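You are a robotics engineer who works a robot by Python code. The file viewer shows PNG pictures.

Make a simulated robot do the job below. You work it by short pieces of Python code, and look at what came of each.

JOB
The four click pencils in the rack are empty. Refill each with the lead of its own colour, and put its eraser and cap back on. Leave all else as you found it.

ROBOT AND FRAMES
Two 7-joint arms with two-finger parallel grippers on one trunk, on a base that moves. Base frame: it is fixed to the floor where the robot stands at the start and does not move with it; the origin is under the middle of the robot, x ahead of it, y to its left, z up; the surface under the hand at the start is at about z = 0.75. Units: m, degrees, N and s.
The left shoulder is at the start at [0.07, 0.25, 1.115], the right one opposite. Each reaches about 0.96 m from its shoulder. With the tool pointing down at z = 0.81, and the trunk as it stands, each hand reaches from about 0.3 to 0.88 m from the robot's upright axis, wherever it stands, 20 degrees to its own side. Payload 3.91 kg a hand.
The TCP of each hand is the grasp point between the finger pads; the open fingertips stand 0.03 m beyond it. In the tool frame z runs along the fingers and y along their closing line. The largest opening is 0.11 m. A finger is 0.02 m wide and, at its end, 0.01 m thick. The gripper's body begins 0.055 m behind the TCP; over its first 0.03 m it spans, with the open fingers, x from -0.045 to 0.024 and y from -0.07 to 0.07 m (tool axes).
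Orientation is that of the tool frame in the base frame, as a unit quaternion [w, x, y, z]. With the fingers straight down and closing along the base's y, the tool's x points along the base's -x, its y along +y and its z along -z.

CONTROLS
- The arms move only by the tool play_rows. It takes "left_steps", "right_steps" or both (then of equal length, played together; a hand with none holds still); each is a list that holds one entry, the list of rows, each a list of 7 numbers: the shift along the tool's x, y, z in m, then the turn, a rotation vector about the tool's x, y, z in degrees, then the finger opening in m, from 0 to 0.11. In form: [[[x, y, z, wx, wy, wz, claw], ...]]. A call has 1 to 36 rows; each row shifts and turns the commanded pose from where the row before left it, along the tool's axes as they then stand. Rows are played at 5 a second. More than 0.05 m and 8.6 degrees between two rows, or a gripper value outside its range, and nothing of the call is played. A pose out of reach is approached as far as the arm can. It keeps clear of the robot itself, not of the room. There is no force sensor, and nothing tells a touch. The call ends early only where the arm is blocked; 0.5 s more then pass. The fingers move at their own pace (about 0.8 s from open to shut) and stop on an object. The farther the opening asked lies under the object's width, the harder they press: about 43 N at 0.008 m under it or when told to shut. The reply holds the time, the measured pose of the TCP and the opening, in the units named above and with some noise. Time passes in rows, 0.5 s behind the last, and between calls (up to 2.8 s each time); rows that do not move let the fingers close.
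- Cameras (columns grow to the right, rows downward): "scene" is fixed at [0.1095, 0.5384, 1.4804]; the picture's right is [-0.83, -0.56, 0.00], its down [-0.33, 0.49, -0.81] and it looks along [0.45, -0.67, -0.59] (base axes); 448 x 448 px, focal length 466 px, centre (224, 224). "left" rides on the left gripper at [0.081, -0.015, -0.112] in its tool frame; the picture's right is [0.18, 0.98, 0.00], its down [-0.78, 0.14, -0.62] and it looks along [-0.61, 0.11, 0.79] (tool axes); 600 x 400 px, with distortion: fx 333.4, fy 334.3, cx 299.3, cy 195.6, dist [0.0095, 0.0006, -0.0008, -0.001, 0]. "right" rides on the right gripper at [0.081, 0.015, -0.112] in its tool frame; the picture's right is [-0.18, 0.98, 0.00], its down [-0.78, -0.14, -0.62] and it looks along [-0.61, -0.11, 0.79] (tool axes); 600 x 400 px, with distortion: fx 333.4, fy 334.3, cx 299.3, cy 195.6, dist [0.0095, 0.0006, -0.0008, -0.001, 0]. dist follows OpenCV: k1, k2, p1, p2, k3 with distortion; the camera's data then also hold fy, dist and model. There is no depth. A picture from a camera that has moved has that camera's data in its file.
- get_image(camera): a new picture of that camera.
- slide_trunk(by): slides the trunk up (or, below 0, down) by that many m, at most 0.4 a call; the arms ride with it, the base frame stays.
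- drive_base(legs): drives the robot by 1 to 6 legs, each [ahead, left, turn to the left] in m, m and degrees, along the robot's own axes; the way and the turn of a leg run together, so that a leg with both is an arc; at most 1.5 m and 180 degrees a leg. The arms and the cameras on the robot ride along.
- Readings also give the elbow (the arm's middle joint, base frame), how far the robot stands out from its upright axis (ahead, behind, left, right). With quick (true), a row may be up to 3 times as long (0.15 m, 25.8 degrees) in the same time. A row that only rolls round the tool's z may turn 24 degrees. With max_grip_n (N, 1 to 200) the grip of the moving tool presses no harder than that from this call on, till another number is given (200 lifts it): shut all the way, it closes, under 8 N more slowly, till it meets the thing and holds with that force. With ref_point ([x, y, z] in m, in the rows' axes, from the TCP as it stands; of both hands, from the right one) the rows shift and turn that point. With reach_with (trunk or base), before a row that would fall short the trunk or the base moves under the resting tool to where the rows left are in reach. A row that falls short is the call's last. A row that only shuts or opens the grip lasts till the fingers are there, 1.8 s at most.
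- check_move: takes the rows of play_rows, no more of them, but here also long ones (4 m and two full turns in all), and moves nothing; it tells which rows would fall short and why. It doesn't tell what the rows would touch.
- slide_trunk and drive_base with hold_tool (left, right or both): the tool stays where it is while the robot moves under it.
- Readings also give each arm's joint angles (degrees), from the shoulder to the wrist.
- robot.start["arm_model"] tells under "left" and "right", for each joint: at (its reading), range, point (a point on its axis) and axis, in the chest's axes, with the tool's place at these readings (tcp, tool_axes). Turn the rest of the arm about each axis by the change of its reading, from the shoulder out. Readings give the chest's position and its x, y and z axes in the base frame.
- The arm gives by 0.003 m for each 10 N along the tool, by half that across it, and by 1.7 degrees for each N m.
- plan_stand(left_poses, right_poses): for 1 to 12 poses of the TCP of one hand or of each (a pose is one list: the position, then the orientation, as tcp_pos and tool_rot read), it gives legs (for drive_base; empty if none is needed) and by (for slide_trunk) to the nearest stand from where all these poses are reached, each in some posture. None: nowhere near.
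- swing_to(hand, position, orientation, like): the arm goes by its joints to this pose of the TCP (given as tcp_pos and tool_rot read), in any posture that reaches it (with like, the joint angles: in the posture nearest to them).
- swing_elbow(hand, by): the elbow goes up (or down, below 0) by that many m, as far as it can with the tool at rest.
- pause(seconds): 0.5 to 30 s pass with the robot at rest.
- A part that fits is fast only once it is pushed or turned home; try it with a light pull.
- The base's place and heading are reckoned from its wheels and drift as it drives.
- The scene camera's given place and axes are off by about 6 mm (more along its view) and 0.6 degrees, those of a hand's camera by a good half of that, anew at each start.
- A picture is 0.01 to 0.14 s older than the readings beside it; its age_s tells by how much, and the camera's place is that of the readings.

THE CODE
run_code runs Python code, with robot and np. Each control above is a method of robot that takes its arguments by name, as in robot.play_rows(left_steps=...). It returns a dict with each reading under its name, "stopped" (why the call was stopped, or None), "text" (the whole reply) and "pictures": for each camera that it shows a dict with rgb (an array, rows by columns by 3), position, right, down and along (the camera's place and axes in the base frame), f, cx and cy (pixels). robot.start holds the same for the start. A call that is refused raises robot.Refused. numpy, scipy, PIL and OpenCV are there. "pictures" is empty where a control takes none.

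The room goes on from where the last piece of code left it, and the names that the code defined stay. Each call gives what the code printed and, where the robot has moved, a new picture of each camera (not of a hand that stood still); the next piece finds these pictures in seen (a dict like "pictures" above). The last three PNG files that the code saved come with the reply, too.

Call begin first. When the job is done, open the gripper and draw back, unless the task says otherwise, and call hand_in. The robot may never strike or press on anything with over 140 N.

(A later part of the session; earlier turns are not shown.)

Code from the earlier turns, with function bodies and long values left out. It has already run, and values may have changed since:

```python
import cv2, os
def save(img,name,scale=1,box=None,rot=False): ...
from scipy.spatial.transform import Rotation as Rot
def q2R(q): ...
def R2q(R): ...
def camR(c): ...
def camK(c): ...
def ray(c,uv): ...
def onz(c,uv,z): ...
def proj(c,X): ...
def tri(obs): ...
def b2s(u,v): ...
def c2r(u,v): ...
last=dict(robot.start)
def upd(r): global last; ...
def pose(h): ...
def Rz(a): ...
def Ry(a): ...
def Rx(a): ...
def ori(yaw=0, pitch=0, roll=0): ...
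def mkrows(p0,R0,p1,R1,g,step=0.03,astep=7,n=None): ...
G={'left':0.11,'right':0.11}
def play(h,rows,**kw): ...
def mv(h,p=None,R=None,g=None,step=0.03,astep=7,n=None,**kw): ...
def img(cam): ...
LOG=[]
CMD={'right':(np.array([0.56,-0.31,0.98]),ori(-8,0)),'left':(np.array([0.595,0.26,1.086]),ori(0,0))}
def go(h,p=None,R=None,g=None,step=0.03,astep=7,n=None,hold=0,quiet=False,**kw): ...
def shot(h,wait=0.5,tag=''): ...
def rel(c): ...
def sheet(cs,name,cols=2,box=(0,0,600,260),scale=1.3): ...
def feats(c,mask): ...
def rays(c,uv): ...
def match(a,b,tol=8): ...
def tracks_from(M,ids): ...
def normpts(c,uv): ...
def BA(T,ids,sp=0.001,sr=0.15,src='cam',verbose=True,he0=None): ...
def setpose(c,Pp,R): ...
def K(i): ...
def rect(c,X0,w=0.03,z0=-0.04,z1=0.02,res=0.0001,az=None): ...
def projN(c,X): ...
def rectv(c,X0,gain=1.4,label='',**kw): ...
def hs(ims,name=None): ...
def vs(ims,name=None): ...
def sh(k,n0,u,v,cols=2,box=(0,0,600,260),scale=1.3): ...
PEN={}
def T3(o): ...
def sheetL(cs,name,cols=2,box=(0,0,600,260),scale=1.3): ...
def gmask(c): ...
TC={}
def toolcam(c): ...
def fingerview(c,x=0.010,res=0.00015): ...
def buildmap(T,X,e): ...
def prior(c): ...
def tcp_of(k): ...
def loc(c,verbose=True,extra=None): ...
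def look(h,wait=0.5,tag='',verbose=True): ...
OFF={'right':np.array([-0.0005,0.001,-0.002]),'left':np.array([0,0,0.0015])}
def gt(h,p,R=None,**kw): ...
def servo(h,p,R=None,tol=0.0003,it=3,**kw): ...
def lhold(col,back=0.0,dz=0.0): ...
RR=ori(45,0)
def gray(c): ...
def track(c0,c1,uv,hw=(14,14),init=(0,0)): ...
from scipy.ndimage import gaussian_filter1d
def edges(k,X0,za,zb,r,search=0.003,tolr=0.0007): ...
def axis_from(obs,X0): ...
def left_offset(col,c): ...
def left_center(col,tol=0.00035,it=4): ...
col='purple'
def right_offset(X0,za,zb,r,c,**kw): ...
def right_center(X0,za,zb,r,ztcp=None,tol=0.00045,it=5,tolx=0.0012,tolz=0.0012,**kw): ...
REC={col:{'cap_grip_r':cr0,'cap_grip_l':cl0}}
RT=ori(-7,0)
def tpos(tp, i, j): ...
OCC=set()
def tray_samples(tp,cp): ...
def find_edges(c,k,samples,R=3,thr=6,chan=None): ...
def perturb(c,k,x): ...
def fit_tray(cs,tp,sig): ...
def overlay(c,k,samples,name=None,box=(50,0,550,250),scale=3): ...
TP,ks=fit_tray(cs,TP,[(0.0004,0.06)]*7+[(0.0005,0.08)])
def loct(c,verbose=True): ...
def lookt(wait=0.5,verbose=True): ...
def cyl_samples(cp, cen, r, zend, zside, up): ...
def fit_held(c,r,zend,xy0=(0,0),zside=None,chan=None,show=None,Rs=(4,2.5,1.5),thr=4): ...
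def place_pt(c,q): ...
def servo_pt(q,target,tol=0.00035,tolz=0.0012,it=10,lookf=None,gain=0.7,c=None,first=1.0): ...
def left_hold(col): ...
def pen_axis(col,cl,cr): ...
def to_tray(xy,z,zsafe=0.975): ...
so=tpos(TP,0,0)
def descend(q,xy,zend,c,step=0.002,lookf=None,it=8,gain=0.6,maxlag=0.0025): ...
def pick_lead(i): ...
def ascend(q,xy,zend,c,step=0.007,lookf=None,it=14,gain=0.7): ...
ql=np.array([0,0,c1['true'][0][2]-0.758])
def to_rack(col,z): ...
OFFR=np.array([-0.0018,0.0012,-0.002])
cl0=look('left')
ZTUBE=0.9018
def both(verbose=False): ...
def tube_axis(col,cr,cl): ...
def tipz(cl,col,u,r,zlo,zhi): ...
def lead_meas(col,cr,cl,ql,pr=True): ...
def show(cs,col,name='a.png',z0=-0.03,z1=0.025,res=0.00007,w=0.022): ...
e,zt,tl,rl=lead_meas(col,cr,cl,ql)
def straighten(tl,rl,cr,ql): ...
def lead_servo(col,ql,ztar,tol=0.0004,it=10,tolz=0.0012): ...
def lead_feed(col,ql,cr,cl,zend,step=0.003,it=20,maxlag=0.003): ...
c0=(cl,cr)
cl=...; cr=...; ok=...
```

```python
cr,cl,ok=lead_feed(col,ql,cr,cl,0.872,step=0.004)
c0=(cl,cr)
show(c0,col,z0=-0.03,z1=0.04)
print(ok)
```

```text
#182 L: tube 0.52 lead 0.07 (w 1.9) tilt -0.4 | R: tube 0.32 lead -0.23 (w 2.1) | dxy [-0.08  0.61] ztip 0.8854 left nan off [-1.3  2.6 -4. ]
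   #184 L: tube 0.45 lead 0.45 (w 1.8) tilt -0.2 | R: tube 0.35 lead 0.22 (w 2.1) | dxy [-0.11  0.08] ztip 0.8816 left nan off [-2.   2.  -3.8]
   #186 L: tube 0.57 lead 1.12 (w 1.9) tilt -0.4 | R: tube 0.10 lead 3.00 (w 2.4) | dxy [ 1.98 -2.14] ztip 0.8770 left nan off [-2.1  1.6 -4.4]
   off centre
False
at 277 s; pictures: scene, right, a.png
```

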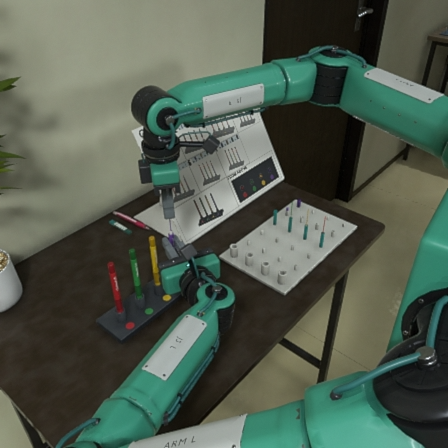

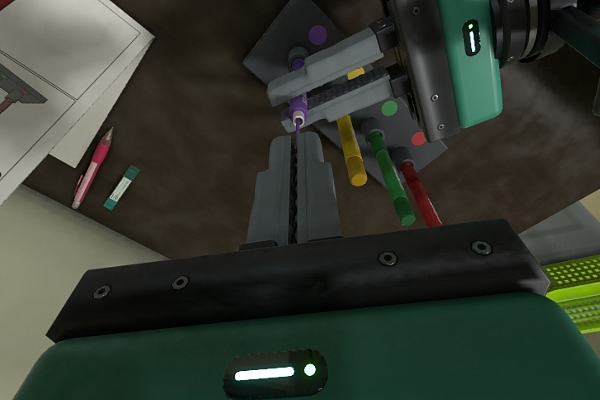

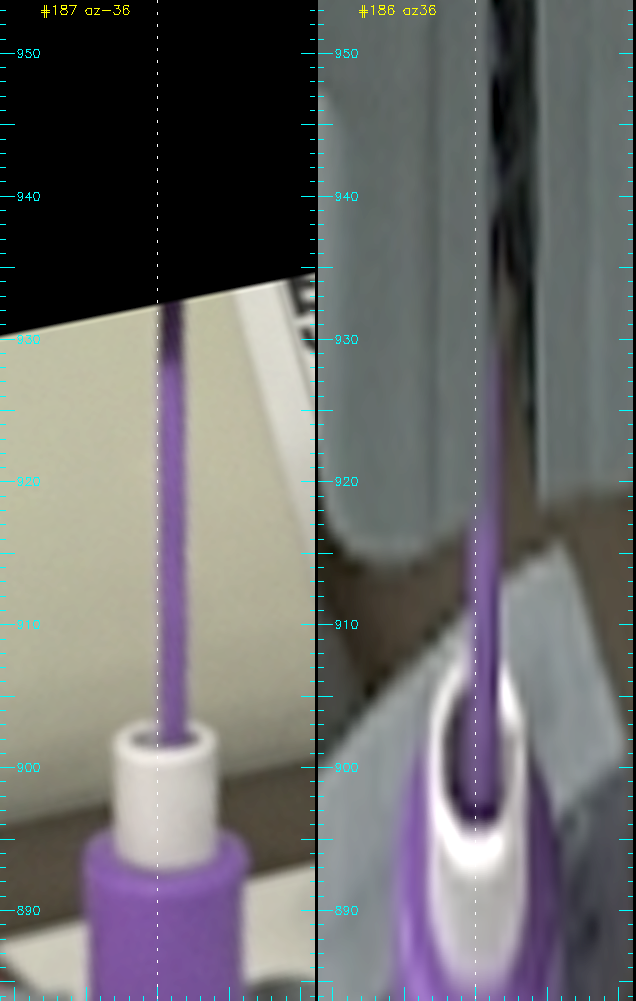

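```python
def lead_meas(col,cr,cl,ql,pr=True):
    zt=cr['true'][0][2]-ql[2]
    ax,a,b=tube_axis(col,cr,cl)
    z0=max(zt,ZTUBE+0.002)+0.002
    a1=edges(cl['k'],PEN[col],z0,z0+0.004,0.001,tolr=0.0003,search=0.005);z2=min(0.925,zt+ql[2]-0.03-0.008);a2=edges(cl['k'],PEN[col],z2,z2+0.005,0.001,tolr=0.0003,search=0.005)
    if zt>0.895:
        zr=max(zt+0.004,0.914)
        b1=edges(cr['k'],PEN[col],zr,zr+0.008,0.001,tolr=0.0004,search=0.005)
        Q=np.r_[PEN[col][:2],zr+0.004]+b1[0]*b1[2];LQ['uv']=projN(cr['k'],Q)[0]
    else:
        o,v=ray(cr['k'],LQ['uv']);rr,d=b[2],b[3];X0=np.r_[PEN[col][:2],0];Q=o+v*((X0-o)@d)/(v@d);b1=((Q-X0)@rr,0.002,rr,d,0)
    pa=axis_from([(cl['k'],a1),(cr['k'],b1)],PEN[col])
    tl=np.degrees((a2[0]-a1[0])/max(0.005,z2+0.0005-z0))
    ztl=tipz(cl,col,a1[0],0.001,zt-0.0025,zt+0.003) if zt>ZTUBE+0.004 else np.nan
    if pr: print('   #%d L: tube %.2f lead %.2f (w %.1f) tilt %.1f | R: tube %.2f lead %.2f (w %.1f) | dxy'%(cr['id'],a[0]*1e3,a1[0]*1e3,a1[1]*1e3,tl,b[0]*1e3,b1[0]*1e3,b1[1]*1e3),np.round((pa-ax)*1000,2),'ztip %.4f left %.4f'%(zt,ztl),'off',np.round((cr['true'][0]-cr['cmd'][0])*1000,1))
    return pa-ax,zt,tl,a[2]
LQ={}
lead_meas(col,LOG[168],LOG[169],ql);lead_meas(col,LOG[184],LOG[185],ql);lead_meas(col,cr,cl,ql)
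cr,cl,ok=lead_feed(col,ql,cr,cl,0.865,step=0.004)
c0=(cl,cr)
if ok:
    go('right',g=0.012,hold=5,quiet=True)
    cr,cl=both()
    show(c0+(cl,cr),col,z0=-0.03,z1=0.04)
```

```text
#168 L: tube 0.52 lead 0.62 (w 1.9) tilt -0.3 | R: tube -0.05 lead -0.15 (w 2.3) | dxy [-0.17  0.  ] ztip 0.9048 left nan off [-3.4  2.1 -4.4]
   #184 L: tube 0.45 lead 0.45 (w 1.8) tilt -0.2 | R: tube 0.35 lead 0.23 (w 2.0) | dxy [-0.1   0.07] ztip 0.8816 left nan off [-2.   2.  -3.8]
   #186 L: tube 0.57 lead 1.12 (w 1.9) tilt -0.4 | R: tube 0.10 lead 0.53 (w 2.0) | dxy [-0.11 -0.6 ] ztip 0.8770 left nan off [-2.1  1.6 -4.4]
   #188 L: tube 0.42 lead 0.67 (w 1.9) tilt -0.4 | R: tube 0.35 lead 0.98 (w 2.0) | dxy [ 0.32 -0.55] ztip 0.8733 left nan off [-1.4  1.2 -4.1]
   #190 L: tube 0.55 lead -0.58 (w 1.9) tilt -0.4 | R: tube 0.22 lead -0.08 (w 2.0) | dxy [0.71 0.87] ztip 0.8692 left nan off [-1.   2.4 -4.2]
   #192 L: tube 0.47 lead 0.65 (w 1.9) tilt -0.2 | R: tube -0.15 lead -1.11 (w 2.0) | dxy [-0.96  0.49] ztip 0.8659 left nan off [-2.7  2.7 -3.5]
   #194 L: tube 0.42 lead -0.20 (w 1.9) tilt -0.5 | R: tube 0.22 lead -0.41 (w 2.0) | dxy [-0.    0.78] ztip 0.8650 left nan off [-2.   3.1 -3.6]
at 285 s; pictures: scene, right, a.png
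```

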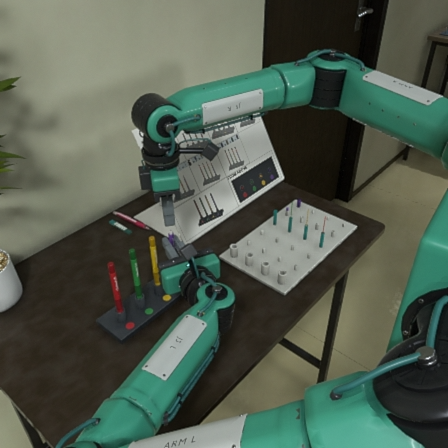

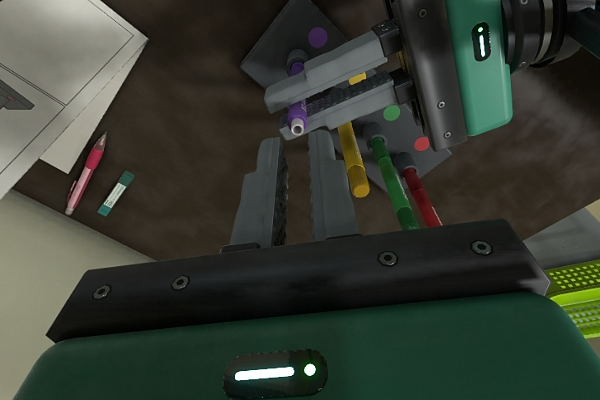

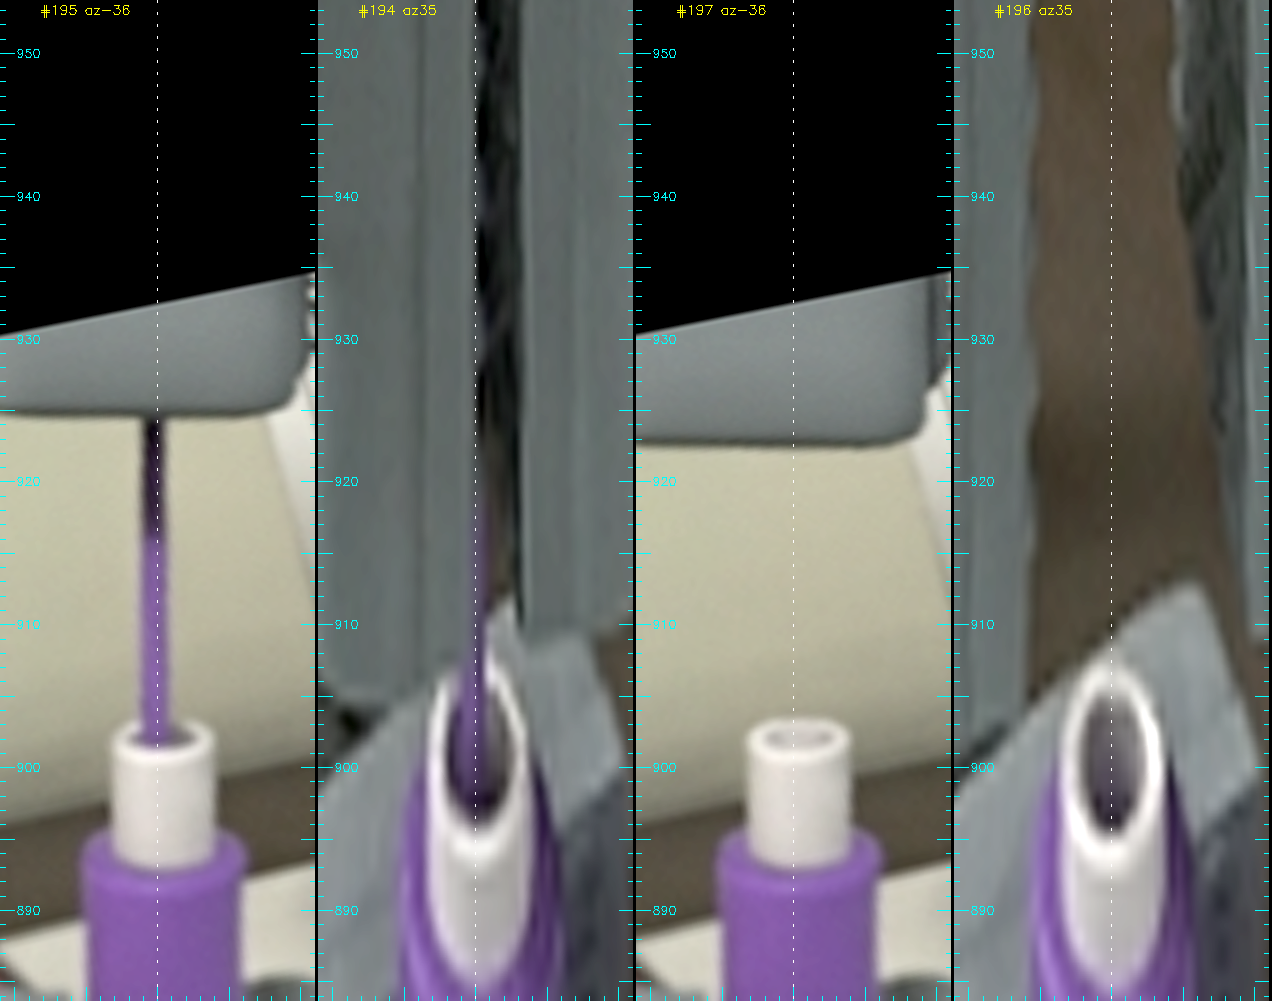

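```python
go('left',g=0.028,hold=3,quiet=True)
go('right',CMD['right'][0]+[0,0,0.04],RR,quiet=True)
OFF['right']=np.array([-0.002,0.0015,-0.003])
def peek(col,zc=1.07):
    Rp=ori(30,-16)
    pc=np.r_[PEN[col][:2],zc];pt=pc-Rp@TC['right'][0];print('tcp',pt)
    gt('right',pt+[0,0,0.015],Rp,quiet=True);gt('right',pt,Rp,quiet=True)
    for i in range(3):
        c=look('right');e=pc-c['k']['position']
        if np.linalg.norm(e[:2])<0.001: break
        go('right',CMD['right'][0]+np.r_[e[:2]*0.8,0],quiet=True)
    cs=[img('right')['rgb'].astype(float) for i in range(1)]+[c['rgb'].astype(float)]
    u=projN(c['k'],np.r_[PEN[col][:2],ZTUBE])[0].astype(int)
    a=np.mean(cs,0)[max(0,u[1]-25):u[1]+25,u[0]-25:u[0]+25]
    hs([cv2.resize(np.clip(255*(a/255*gn)**0.7,0,255).astype(np.uint8),None,fx=12,fy=12,interpolation=cv2.INTER_CUBIC) for gn in (1,2.5)],'a.png')
    print(last['right_joint angles'])
    return c
c=peek(col)
```

```text
tcp [ 0.673  -0.0154  0.9346]
#198 right inl 17 / 43 dprior mm [0.02 0.15 0.05] true tcp [ 0.6726 -0.0155  0.932 ] true-cmd [-2.4   1.47 -5.6 ] [ 0.   -0.32  0.22]
#199 right inl 8 / 44 dprior mm [-0.01 -0.41  0.24] true tcp [ 0.6738 -0.0143  0.9335] true-cmd [-2.09  2.46 -4.04] [ 0.   -0.26  0.23]
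[93.2, 5.3, -95.5, 57.5, -78.9, 101.9, -157.8]
at 291 s; pictures: scene, right, left, a.png
```

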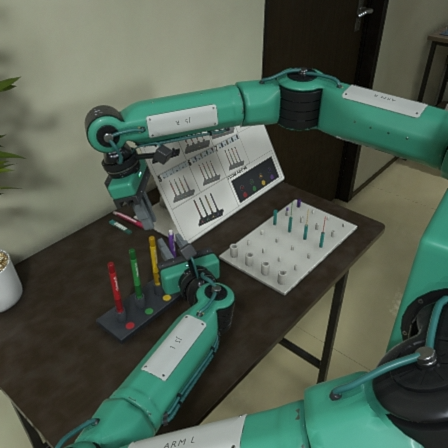

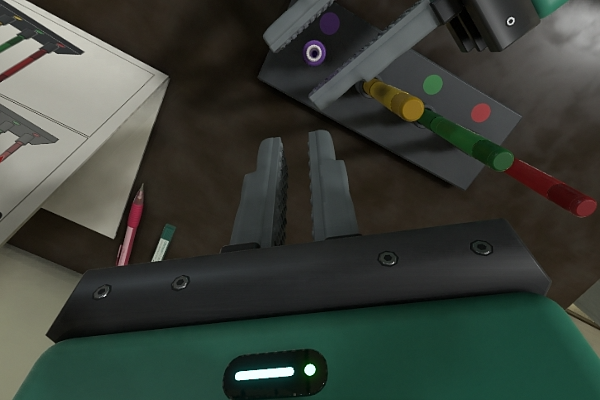

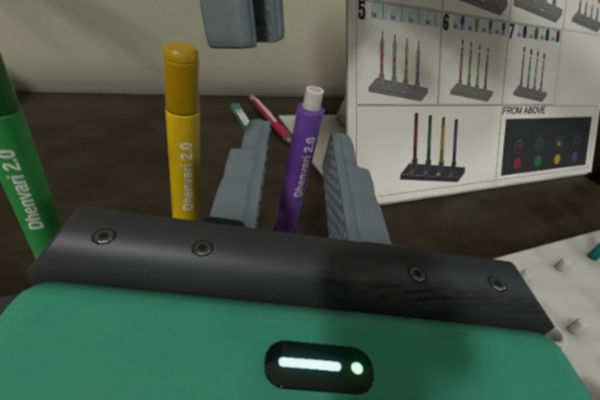

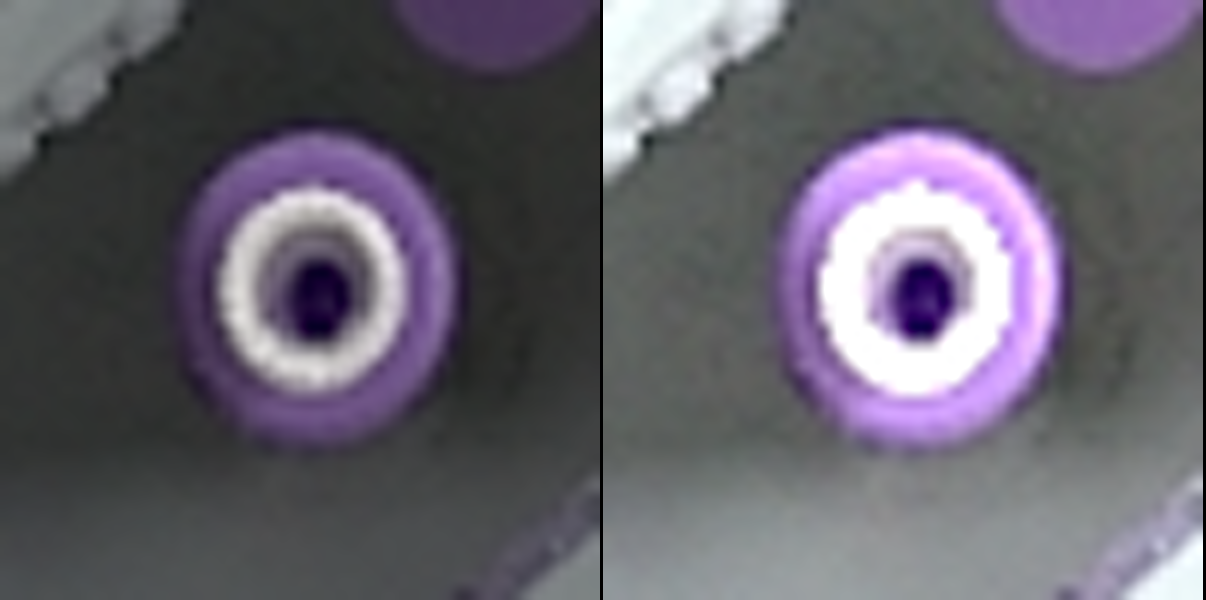

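```python
go('right',CMD['right'][0]+[0,0,0.06],quiet=True)
go('right',np.r_[PEN[col][:2],0.995],RR,quiet=True)
G['right']=0.018
OFFT=np.array([0.0015,0.0007,-0.0035])
QF=np.array([0,0,0.0295])
def chroma(c): return 255.-(c['rgb'].max(2).astype(float)-c['rgb'].min(2))*2
def pick_eraser(i):
    so=tpos(TP,i,0)
    to_tray(so,0.774+0.0295+0.022)
    c,ok=servo_pt(QF,np.r_[so,0.786],tol=0.001,tolz=0.002,it=3)
    c,ok=servo_pt(QF,np.r_[so,0.7752],tol=0.0004,tolz=0.0004,it=14,c=c)
    return c,ok
cr,ok=pick_eraser(0)
hs([rectv(cr['k'],np.r_[so,0.775],z0=-0.03,z1=0.02,res=0.00007,w=0.04,gain=1.0)],'a.png');
```

```text
#200 err mm [ 1.56  0.14 10.73] off [ 3.1  0.9 -2.8]
   #201 err mm [-0.8  -1.11  0.6 ] off [ 1.9 -0.2 -3.2]
   #202 err mm [-0.27  0.35  0.41] off [ 1.8  0.5 -3.4]
   #202 err mm [-0.27  0.35 11.21] off [ 1.8  0.5 -3.4]
   #203 err mm [-0.74  0.75  1.28] off [ 1.2  1.1 -3.3]
   #204 err mm [ 0.16 -0.04  1.03] off [ 1.6  0.8 -2.6]
   #205 err mm [-0.46 -0.57  0.66] off [ 1.1  0.3 -2.3]
   #206 err mm [-0.16 -0.48 -0.62] off [ 1.  -0.  -3.1]
   #207 err mm [-0.1   0.48 -0.02] off [ 1.   0.6 -2.9]
   #208 err mm [ 0.27  0.58 -0.42] off [ 1.3  1.  -3.3]
   #209 err mm [-0.38  0.03 -0.65] off [ 0.8  0.9 -3.9]
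   #210 err mm [-0.32  0.07 -0.63] off [ 0.6  0.9 -4.3]
   #211 err mm [0.65 0.14 0.57] off [ 1.4  1.1 -3.5]
   #212 err mm [ 0.05 -0.36  0.22] off [ 1.2  0.7 -3.5]
at 313 s; pictures: scene, right, left, a.png
```

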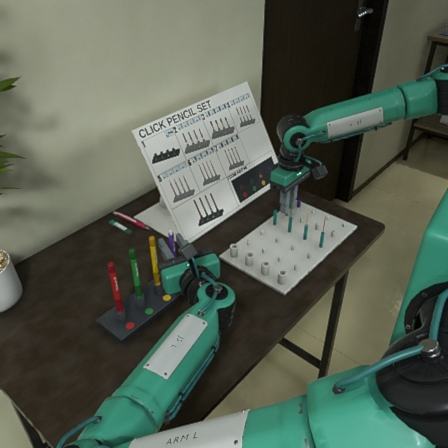

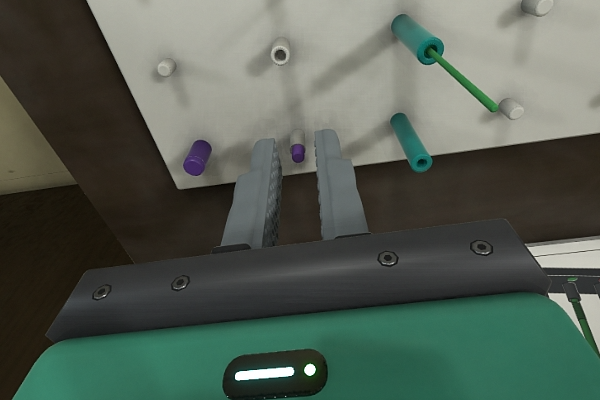

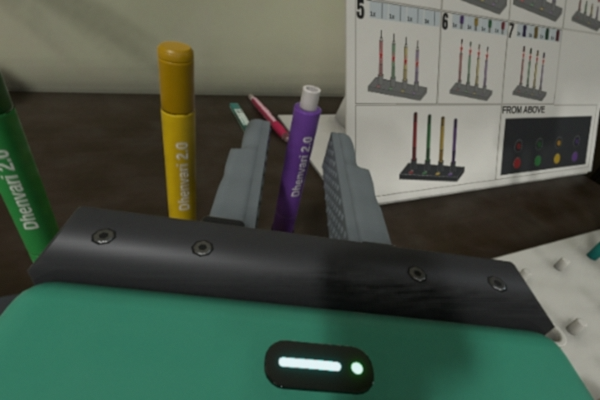

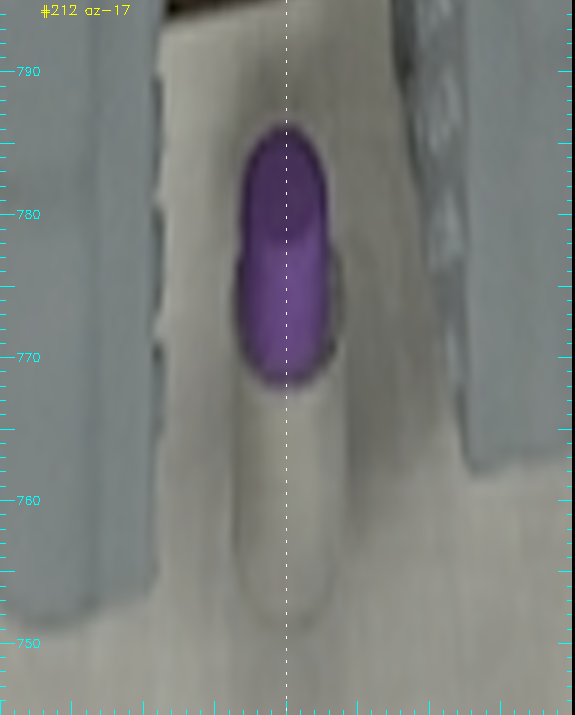

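```python
def grab_eraser(i):
    so=tpos(TP,i,0)
    go('right',g=0.011,hold=2,quiet=True)
    go('right',g=0.0,hold=5,max_grip_n=20,quiet=True)
    c=lookt();print('width',last['right_gripper_width'])
    qe=np.array([0,0,c['true'][0][2]-0.7671])
    if not 0.004<last['right_gripper_width']<0.006: return c,None,None
    c=ascend(qe,place_pt(c,qe)[:2],0.777,c,step=0.004)
    go('right',CMD['right'][0]+[0,0,0.015],quiet=True);OCC.discard(i)
    c=lookt()
    q2,im=fit_held(c,0.003,qe[2]-0.0068,chan=chroma(c));qe[:2]=q2[:2]
    return c,qe,im
cr,qe,im=grab_eraser(0);print(qe)
if qe is not None:
    to_rack(col,ZTUBE+qe[2]+0.012)
    left_hold(col)
    cr,cl=both(True)
    hs([im]+[rectv(c['k'],PEN[col],z0=-0.03,z1=0.025,res=0.00007,w=0.022) for c in (cl,cr)],'a.png')
```

```text
#213 tray n 94 med 0.20 dprior [ 1.31  0.8  -0.1 ] true tcp [ 0.5394 -0.3916  0.8053] true-cmd [ 1.62  0.58 -3.09] [0.16 0.22 0.64]
width 0.005
   #214 xy err [0.03 0.03] z 0.7698 off [ 1.6  0.6 -4.4]
   #215 xy err [ 0.47 -0.34] z 0.7740 off [ 2.   0.3 -4.1]
   #216 xy err [-0.06  1.03] z 0.7777 off [ 1.8  1.4 -4.4]
#217 tray n 91 med 0.12 dprior [ 1.54 -0.43 -0.87] true tcp [ 0.5385 -0.3913  0.8308] true-cmd [ 1.05  0.58 -4.56] [0.1  0.06 0.55]
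  held at tool mm [-0.99  0.18] n 9 med 0.08
[-0.001   0.0002  0.0382]
#218 left inl 79 / 110 dprior mm [-0.36  0.63  0.24] true tcp [ 0.6102 -0.0205  0.8672] true-cmd [-1.22  0.33  0.55] [-0.24  0.26 -0.03]
  barrel seen: u 0.32 w 11.05; in left tool mm [ 4.83  0.02 13.98]
  left width 0.0099
#219 right inl 9 / 26 dprior mm [-0.3  -0.29 -0.08] true tcp [ 0.6229 -0.0266  0.9512] true-cmd [-1.44  1.78 -2.76] [ 0.14 -0.19  0.05]
#220 left inl 83 / 120 dprior mm [-0.41  0.47  0.29] true tcp [ 0.6101 -0.021   0.8674] true-cmd [-1.38 -0.24  0.8 ] [-0.17  0.18 -0.01]
at 332 s; pictures: scene, right, left, a.png
```

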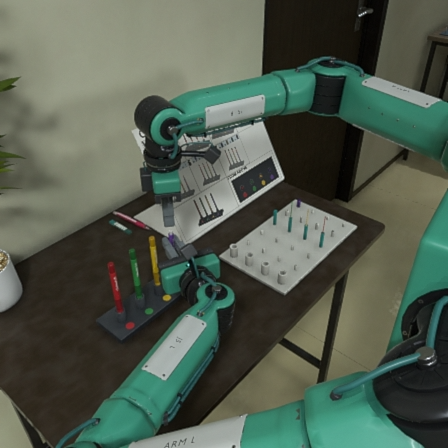

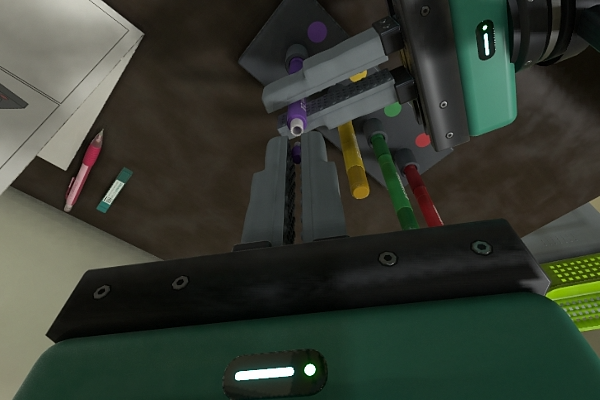

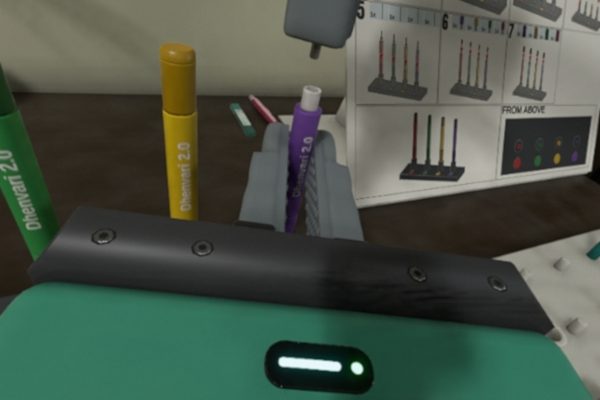

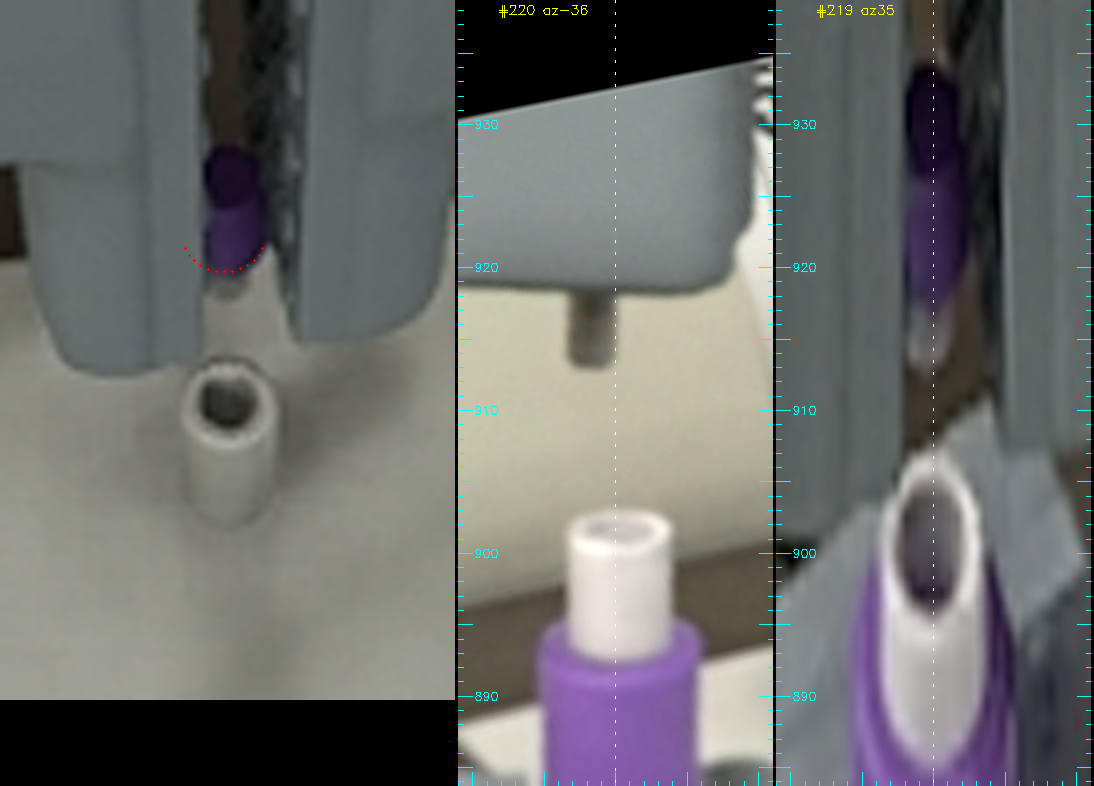

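```python
def on_plane(k,uv,X0,rr,d):
    o,v=ray(k,uv);X0=np.r_[X0[:2],0];Q=o+v*((X0-o)@d)/(v@d);return (Q-X0)@rr
PM={}
def part_meas(col,cr,cl,q,r,pr=True,cal=False,zref=ZTUBE):
    zt=cr['true'][0][2]-q[2]
    aT=edges(cl['k'],PEN[col],0.8955,0.8985,0.00365,tolr=0.0004);aB=edges(cl['k'],PEN[col],0.886,0.891,0.0056,tolr=0.0005)
    bB=edges(cr['k'],PEN[col],0.876,0.883,0.0056,tolr=0.0005)
    if cal:
        bT=edges(cr['k'],PEN[col],0.895,0.901,0.00365,tolr=0.0004);PM['dR']=bT[0]-bB[0];PM['dL']=aT[0]-aB[0];print('   cal dR %.2f dL %.2f'%(PM['dR']*1e3,PM['dL']*1e3))
    a=(aB[0]+PM['dL'],)+aB[1:];b=(bB[0]+PM['dR'],)+bB[1:]
    ax=axis_from([(cl['k'],a),(cr['k'],b)],PEN[col])
    Q=place_pt(cr,q);uR=on_plane(cr['k'],projN(cr['k'],Q)[0],PEN[col],b[2],b[3])
    ztl=np.nan
    if zt>zref+0.0008:
        a1=edges(cl['k'],PEN[col],zt+0.0016,zt+0.0038,r,tolr=0.0003,search=0.005)
        if zt>zref+0.004: ztl=tipz(cl,col,a1[0],r,zt-0.003,zt+0.002)+r*(cl['k']['position'][2]-zt)/0.128
        PM['fb']=a1[0]-finger_u(cl,col,cr)
    else:
        a1=(finger_u(cl,col,cr)+PM['fb'],0)+a[2:]
    pa=axis_from([(cl['k'],a1),(cr['k'],(uR,)+b[1:])],PEN[col])
    if pr: print('   #%d L: pen %.2f part %.2f (w %.1f) | R: pen %.2f (w %.1f) part %.2f | dxy'%(cr['id'],a[0]*1e3,a1[0]*1e3,a1[1]*1e3,b[0]*1e3,b[1]*1e3,uR*1e3),np.round((pa-ax)*1000,2),'ztip %.4f left %.4f'%(zt,ztl),'fb %.2f'%(PM['fb']*1e3),'off',np.round((cr['true'][0]-cr['cmd'][0])*1000,1))
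    return pa-ax,zt,ztl
def finger_u(cl,col,cr):
    # left silhouette edge of the right hand's near finger, 3..8 mm above its tip
    zf=cr['true'][0][2]-0.03;zc=cl['k']['position'][2];zp=zc-(zc-zf)*1.12
    im,us,zs,rr,d=rect(cl['k'],np.r_[PEN[col][:2],0],w=0.044,z0=zp+0.005,z1=min(zp+0.010,0.927) if zp+0.007<0.927 else zp+0.006,res=0.00005)
    f=np.sqrt(im.astype(np.float32)+4).mean(0)
    g=np.linalg.norm(gaussian_filter1d(f,5,axis=0,order=1),axis=1);g[(us<-0.019)|(us>-0.007)]=0
    return us[g.argmax()]
def part_servo(col,q,r,ztar,tol=0.0003,it=12,tolz=0.0008,cc=None,zref=ZTUBE,gain=0.7):
    for i in range(it+1):
        cr,cl=both() if (cc is None or i>0) else cc
        e,zt,ztl=part_meas(col,cr,cl,q,r,zref=zref);dz=ztar-zt
        if np.linalg.norm(e)<tol and abs(dz)<tolz: return cr,cl,True
        if i<it: go('right',CMD['right'][0]+np.r_[-e*gain,dz*0.75 if abs(dz)>tolz*0.6 else 0],quiet=True,step=0.003)
    return cr,cl,False
part_meas(col,cr,cl,qe,0.0017,cal=True)
cr,cl,ok=part_servo(col,qe,0.0017,ZTUBE+0.006,tol=0.0007,tolz=0.0015,cc=(cr,cl))
c0=(cl,cr)
cr,cl,ok=part_servo(col,qe,0.0017,ZTUBE+0.0018,tol=0.0003,cc=(cr,cl))
show(c0+(cl,cr),col,z0=-0.045,z1=0.015,w=0.026)
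```

```text
cal dR -0.07 dL -0.02
   #219 L: pen 0.30 part -1.65 (w 3.3) | R: pen -0.08 (w 11.6) part -0.61 | dxy [1.22 1.52] ztip 0.9130 left 0.9134 fb 12.85 off [-1.4  1.8 -2.8]
   #219 L: pen 0.30 part -1.65 (w 3.3) | R: pen -0.08 (w 11.6) part -0.61 | dxy [1.22 1.52] ztip 0.9130 left 0.9134 fb 12.85 off [-1.4  1.8 -2.8]
   #221 L: pen 0.25 part 0.45 (w 3.3) | R: pen -0.50 (w 11.4) part -0.16 | dxy [ 0.11 -0.33] ztip 0.9102 left 0.9104 fb 12.60 off [-1.8  1.5 -1.7]
   #223 L: pen 0.25 part 0.57 (w 3.3) | R: pen -0.00 (w 11.4) part 0.62 | dxy [ 0.25 -0.59] ztip 0.9078 left 0.9086 fb 12.57 off [-0.8  0.9 -2.3]
   #223 L: pen 0.25 part 0.57 (w 3.3) | R: pen -0.00 (w 11.4) part 0.62 | dxy [ 0.25 -0.59] ztip 0.9078 left 0.9086 fb 12.57 off [-0.8  0.9 -2.3]
   #225 L: pen 0.20 part 0.10 (w 3.3) | R: pen -0.38 (w 11.6) part -0.87 | dxy [-0.33  0.37] ztip 0.9043 left nan fb 12.70 off [-1.7  1.6 -2.7]
   #227 L: pen 0.10 part 0.15 (w 3.2) | R: pen -0.60 (w 11.4) part -0.63 | dxy [-0.07 -0.01] ztip 0.9040 left nan fb 12.65 off [-2.   1.6 -2.5]
at 336 s; pictures: scene, right, a.png
```

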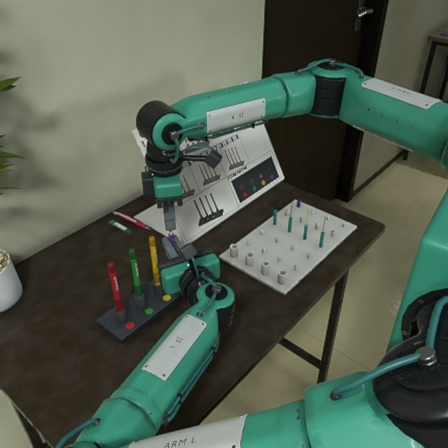

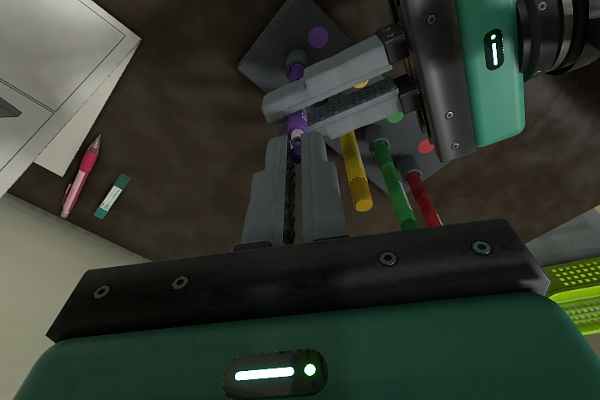

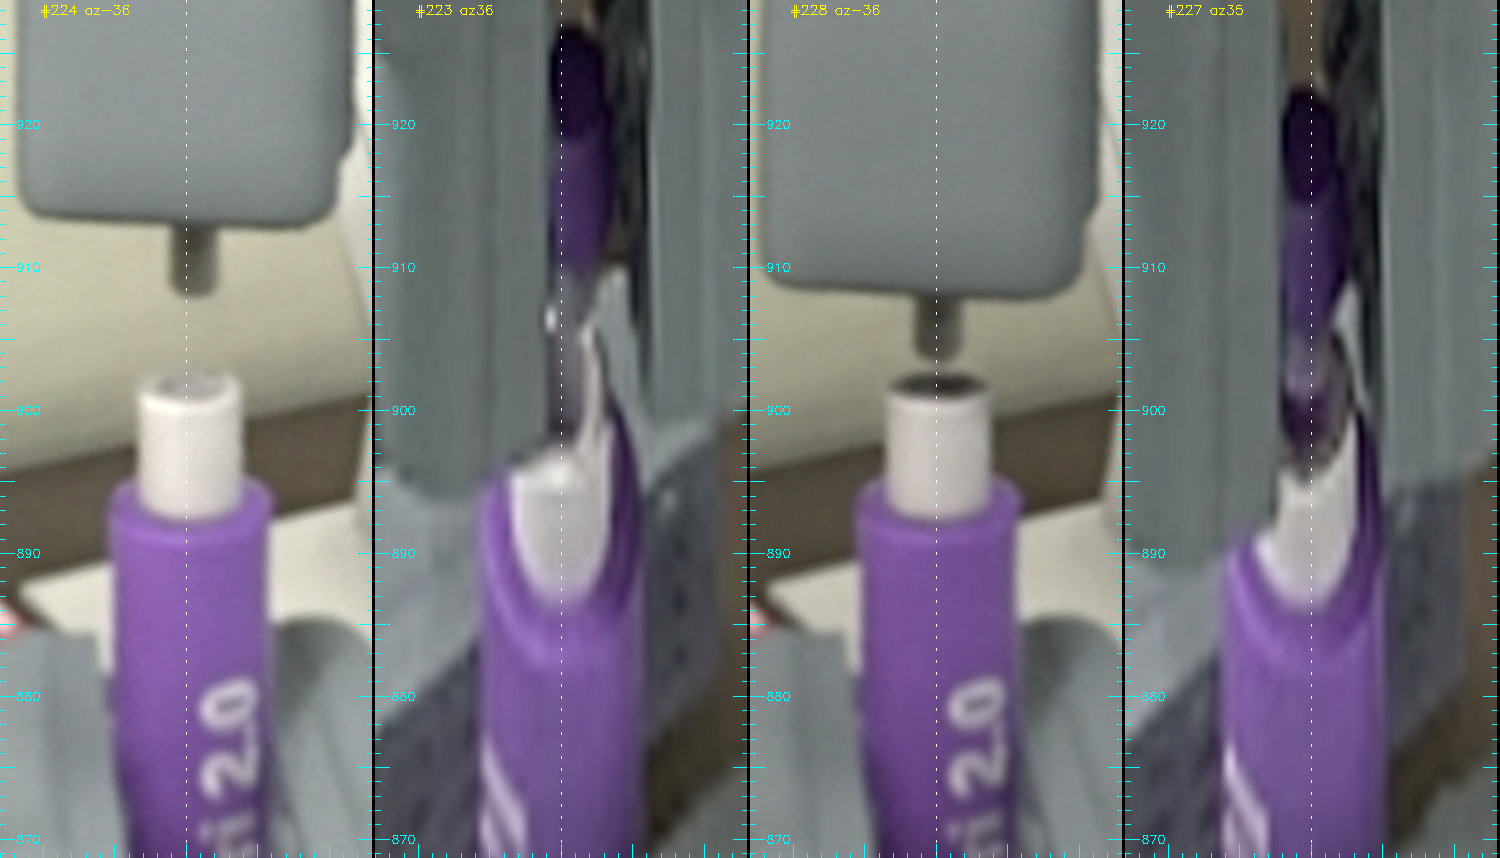

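```python
def part_feed(col,q,r,cr,cl,zend,step=0.002,it=12,maxlag=0.0025,zref=ZTUBE):
    e,zt,_=part_meas(col,cr,cl,q,r,pr=False,zref=zref);off0=(cr['true'][0]-cr['cmd'][0])[2]
    for i in range(it):
        if zt<zend+0.0005: return cr,cl,True
        go('right',CMD['right'][0]+np.r_[-np.clip(e,-0.001,0.001)*0.6,-min(step,zt-zend+0.0003)],quiet=True,n=3)
        cr,cl=both();e,zt,_=part_meas(col,cr,cl,q,r,zref=zref)
        if (cr['true'][0]-cr['cmd'][0])[2]-off0>maxlag: print('   lagging');return cr,cl,False
    return cr,cl,False
cr,cl,ok=part_feed(col,qe,0.0017,cr,cl,0.8953)
show((REC[col]['er_grip_l'],cl,REC[col]['er_grip_r'],cr),col,z0=-0.045,z1=0.015,w=0.026)
```

```text
#229 L: pen 0.25 part -0.05 (w 0.0) | R: pen -0.43 (w 11.5) part -0.92 | dxy [-0.17  0.49] ztip 0.9016 left nan fb 12.65 off [-2.5  1.6 -2.8]
   #231 L: pen 0.15 part -0.20 (w 0.0) | R: pen -0.53 (w 11.7) part -1.26 | dxy [-0.32  0.67] ztip 0.8996 left nan fb 12.65 off [-2.9  2.  -2.8]
   #233 L: pen 0.22 part 0.15 (w 0.0) | R: pen -0.20 (w 11.6) part -0.36 | dxy [-0.07  0.14] ztip 0.8973 left nan fb 12.65 off [-2.   2.1 -3.1]
   #235 L: pen 0.10 part -0.15 (w 0.0) | R: pen -0.30 (w 11.4) part -0.67 | dxy [-0.1   0.38] ztip 0.8950 left nan fb 12.65 off [-2.2  2.4 -3.4]
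at 342 s; pictures: scene, right, a.png
```

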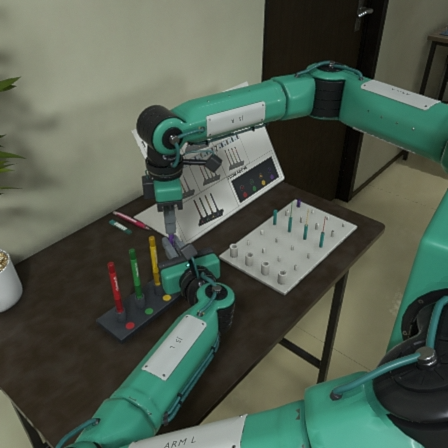

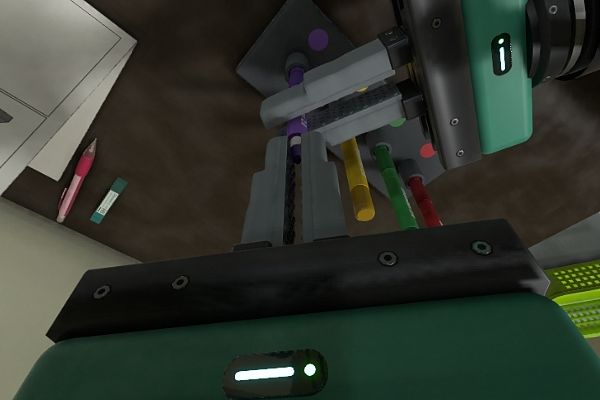

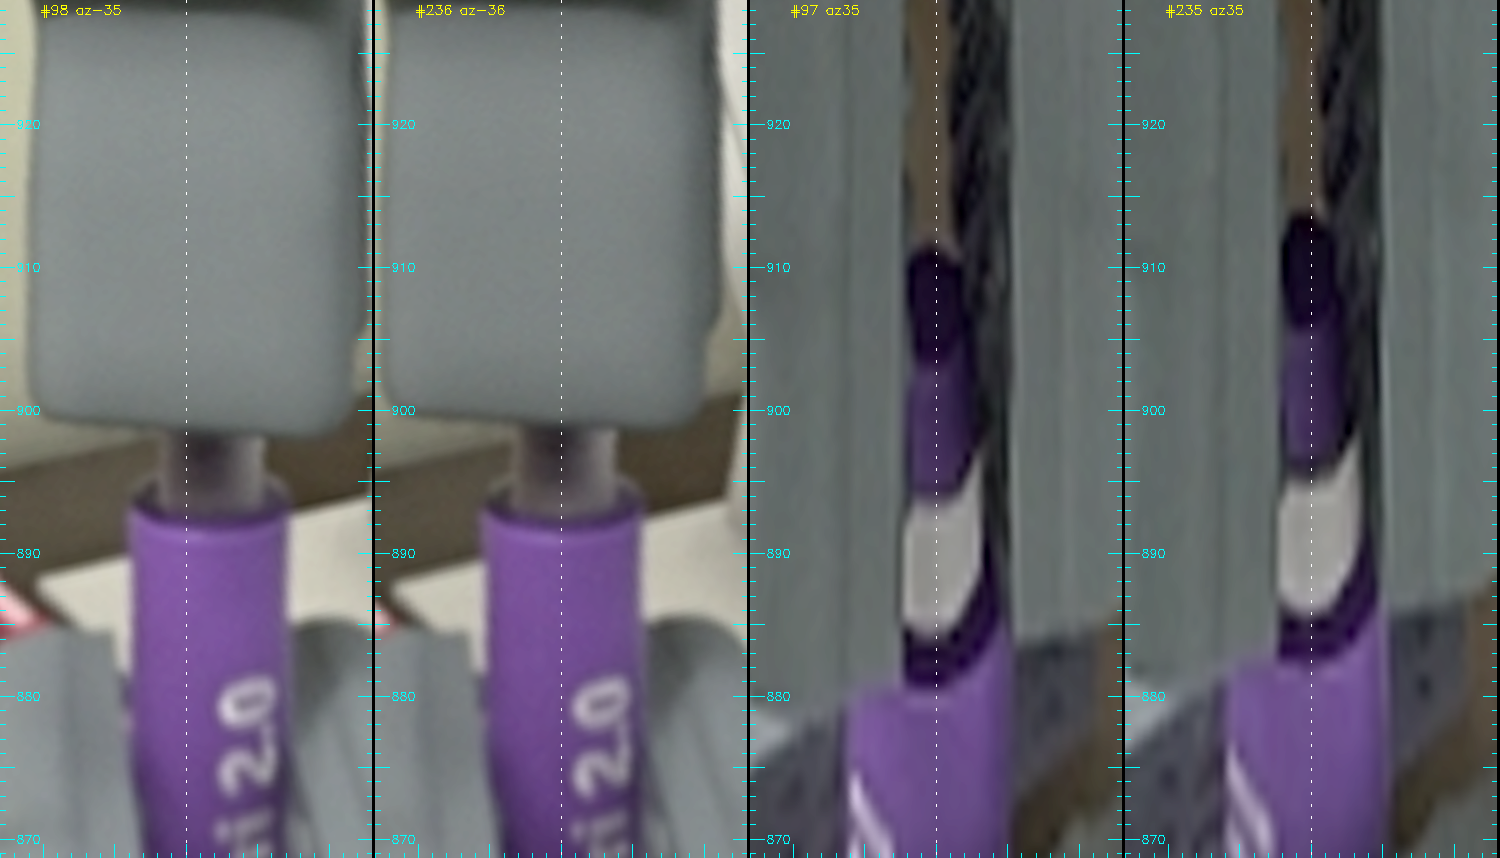

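```python
p0=CMD['right'][0].copy()
for dz in (0.0015,0.003,0.004):
    go('right',p0-[0,0,dz],quiet=True,n=2)
    cr,cl=both();part_meas(col,cr,cl,qe,0.0017)
cP=(cl,cr)
go('right',p0-[0,0,0.0005],quiet=True,n=2)
go('right',g=0.016,hold=4,quiet=True)
go('right',p0+[0,0,0.02],quiet=True,step=0.005)
cr,cl=both()
show(cP+(LOG[65],cl,cr),col,z0=-0.035,z1=0.01,w=0.018,res=0.00006)
```

```text
#237 L: pen 0.12 part -0.05 (w 0.0) | R: pen -1.05 (w 11.4) part -1.02 | dxy [0.17 0.09] ztip 0.8945 left nan fb 12.65 off [-2.3  2.9 -2.4]
   #239 L: pen 0.12 part -0.00 (w 0.0) | R: pen -1.00 (w 11.4) part -0.95 | dxy [0.15 0.05] ztip 0.8942 left nan fb 12.65 off [-2.3  2.7 -1.2]
   #241 L: pen 0.05 part -0.00 (w 0.0) | R: pen -0.33 (w 11.3) part -0.20 | dxy [ 0.15 -0.05] ztip 0.8939 left nan fb 12.65 off [-1.5  2.3 -0.5]
at 349 s; pictures: scene, right, a.png
```

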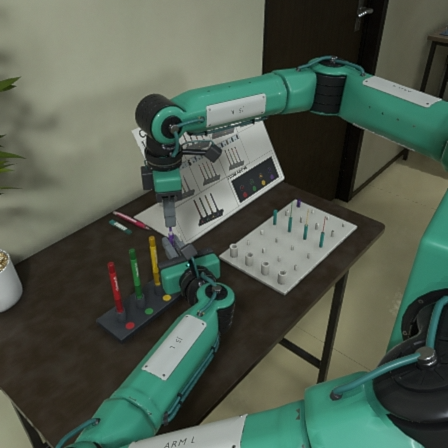

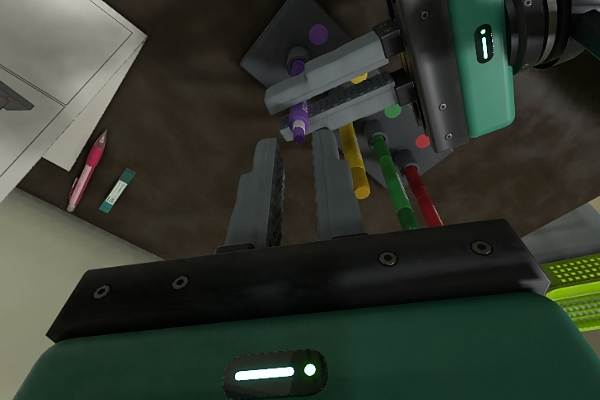

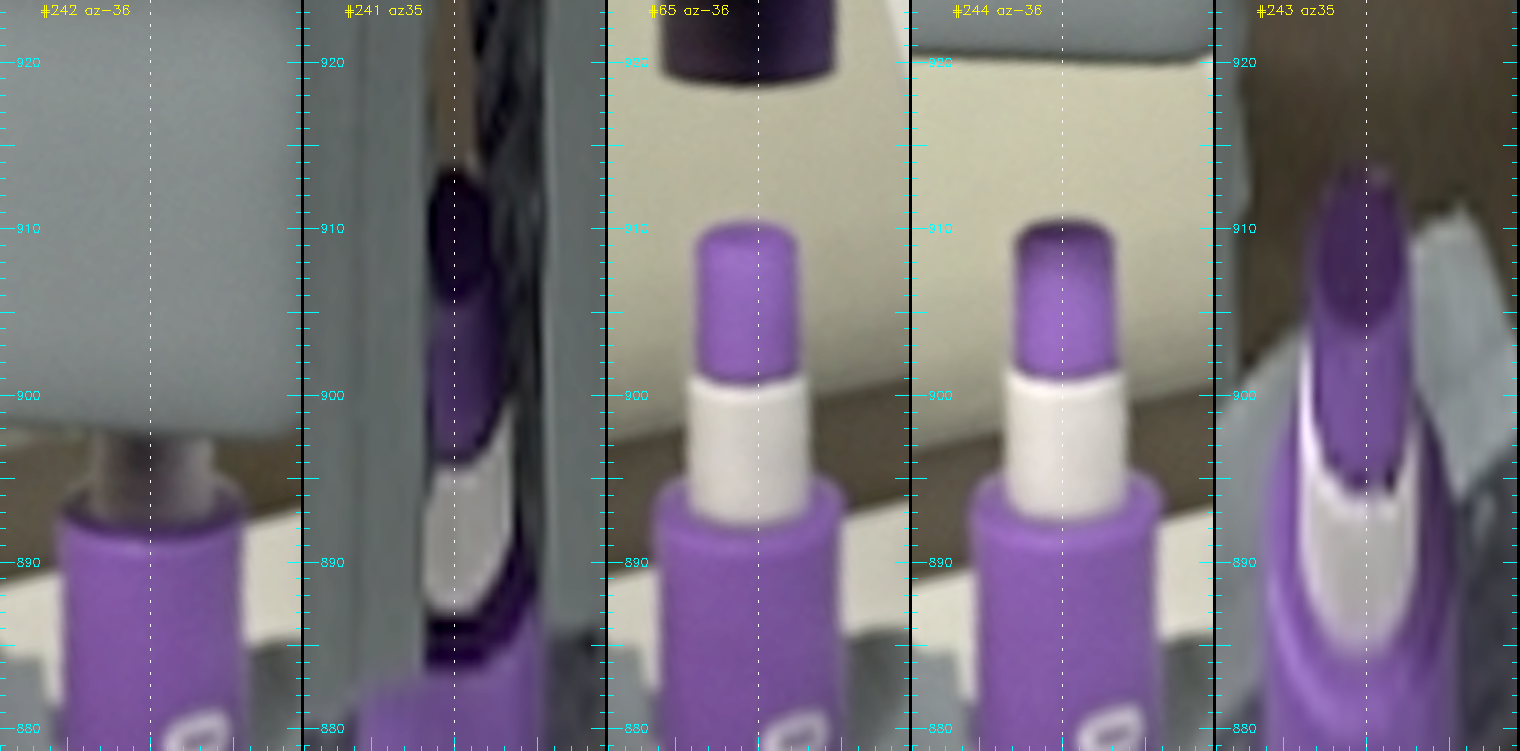

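```python
go('left',g=0.028,hold=3,quiet=True)
cr,cl=both();ax=pen_axis(col,cl,cr);cA=cl
OFF['right']=cr['true'][0]-cr['cmd'][0]
gt('right',np.r_[ax,0.936],RR,step=0.004,quiet=True)
cr=right_center(np.r_[ax,0.9],0.876,0.883,0.0056,0.9338,tolz=0.0007,it=8)
go('right',g=0.010,hold=2,quiet=True)
go('right',g=0.0,hold=10,max_grip_n=1)
cr0,cl0=both(True)
go('right',CMD['right'][0]+[0,0,0.003],n=5)
cr1,cl1=both(True)
show((cA,cl0,cl1,cr0,cr1),col,z0=-0.045,z1=0.005,w=0.018,res=0.00006)
```

```text
#247 right inl 9 / 34 dprior mm [-0.02 -0.31  0.16] true tcp [ 0.6229 -0.0276  0.9365] true-cmd [-1.89  1.08 -2.61] [ 0.02 -0.22  0.03]
  part seen: u 0.45 w 11.40 s 0.219; in right tool mm [ 0.4   0.42 56.98]
#248 right inl 11 / 33 dprior mm [ 0.04 -0.04  0.29] true tcp [ 0.6228 -0.027   0.9335] true-cmd [-1.58  1.61 -3.49] [-0.02 -0.19  0.  ]
  part seen: u 0.75 w 11.60 s 0.213; in right tool mm [ 0.72 -0.31 53.96]
right cmd [ 0.6243 -0.0286  0.937 ] err mm [-1.3  1.1 -2.9] rot err [0.21 0.09 0.03] w 0.0058 t 357.8
#249 right inl 7 / 27 dprior mm [ 0.05 -0.18  0.08] true tcp [ 0.6228 -0.0266  0.9335] true-cmd [-1.57  2.02 -3.45] [0.14 0.03 0.06]
#250 left inl 94 / 124 dprior mm [0.02 0.35 0.52] true tcp [ 0.6097 -0.0204  0.8674] true-cmd [-1.73  0.43  0.79] [-0.17  0.25 -0.05]
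right cmd [ 0.6243 -0.0286  0.94  ] err mm [-2.2  2.4 -2.8] rot err [0.21 0.09 0.03] w 0.0058 t 359.6
#251 right inl 12 / 38 dprior mm [ 0.22 -0.46  0.4 ] true tcp [ 0.6222 -0.0264  0.9374] true-cmd [-2.12  2.23 -2.52] [0.11 0.02 0.07]
#252 left inl 87 / 118 dprior mm [0.01 0.31 0.44] true tcp [ 0.6097 -0.0204  0.8674] true-cmd [-1.74  0.39  0.71] [-0.19  0.25 -0.04]
at 360 s; pictures: scene, right, left, a.png
```

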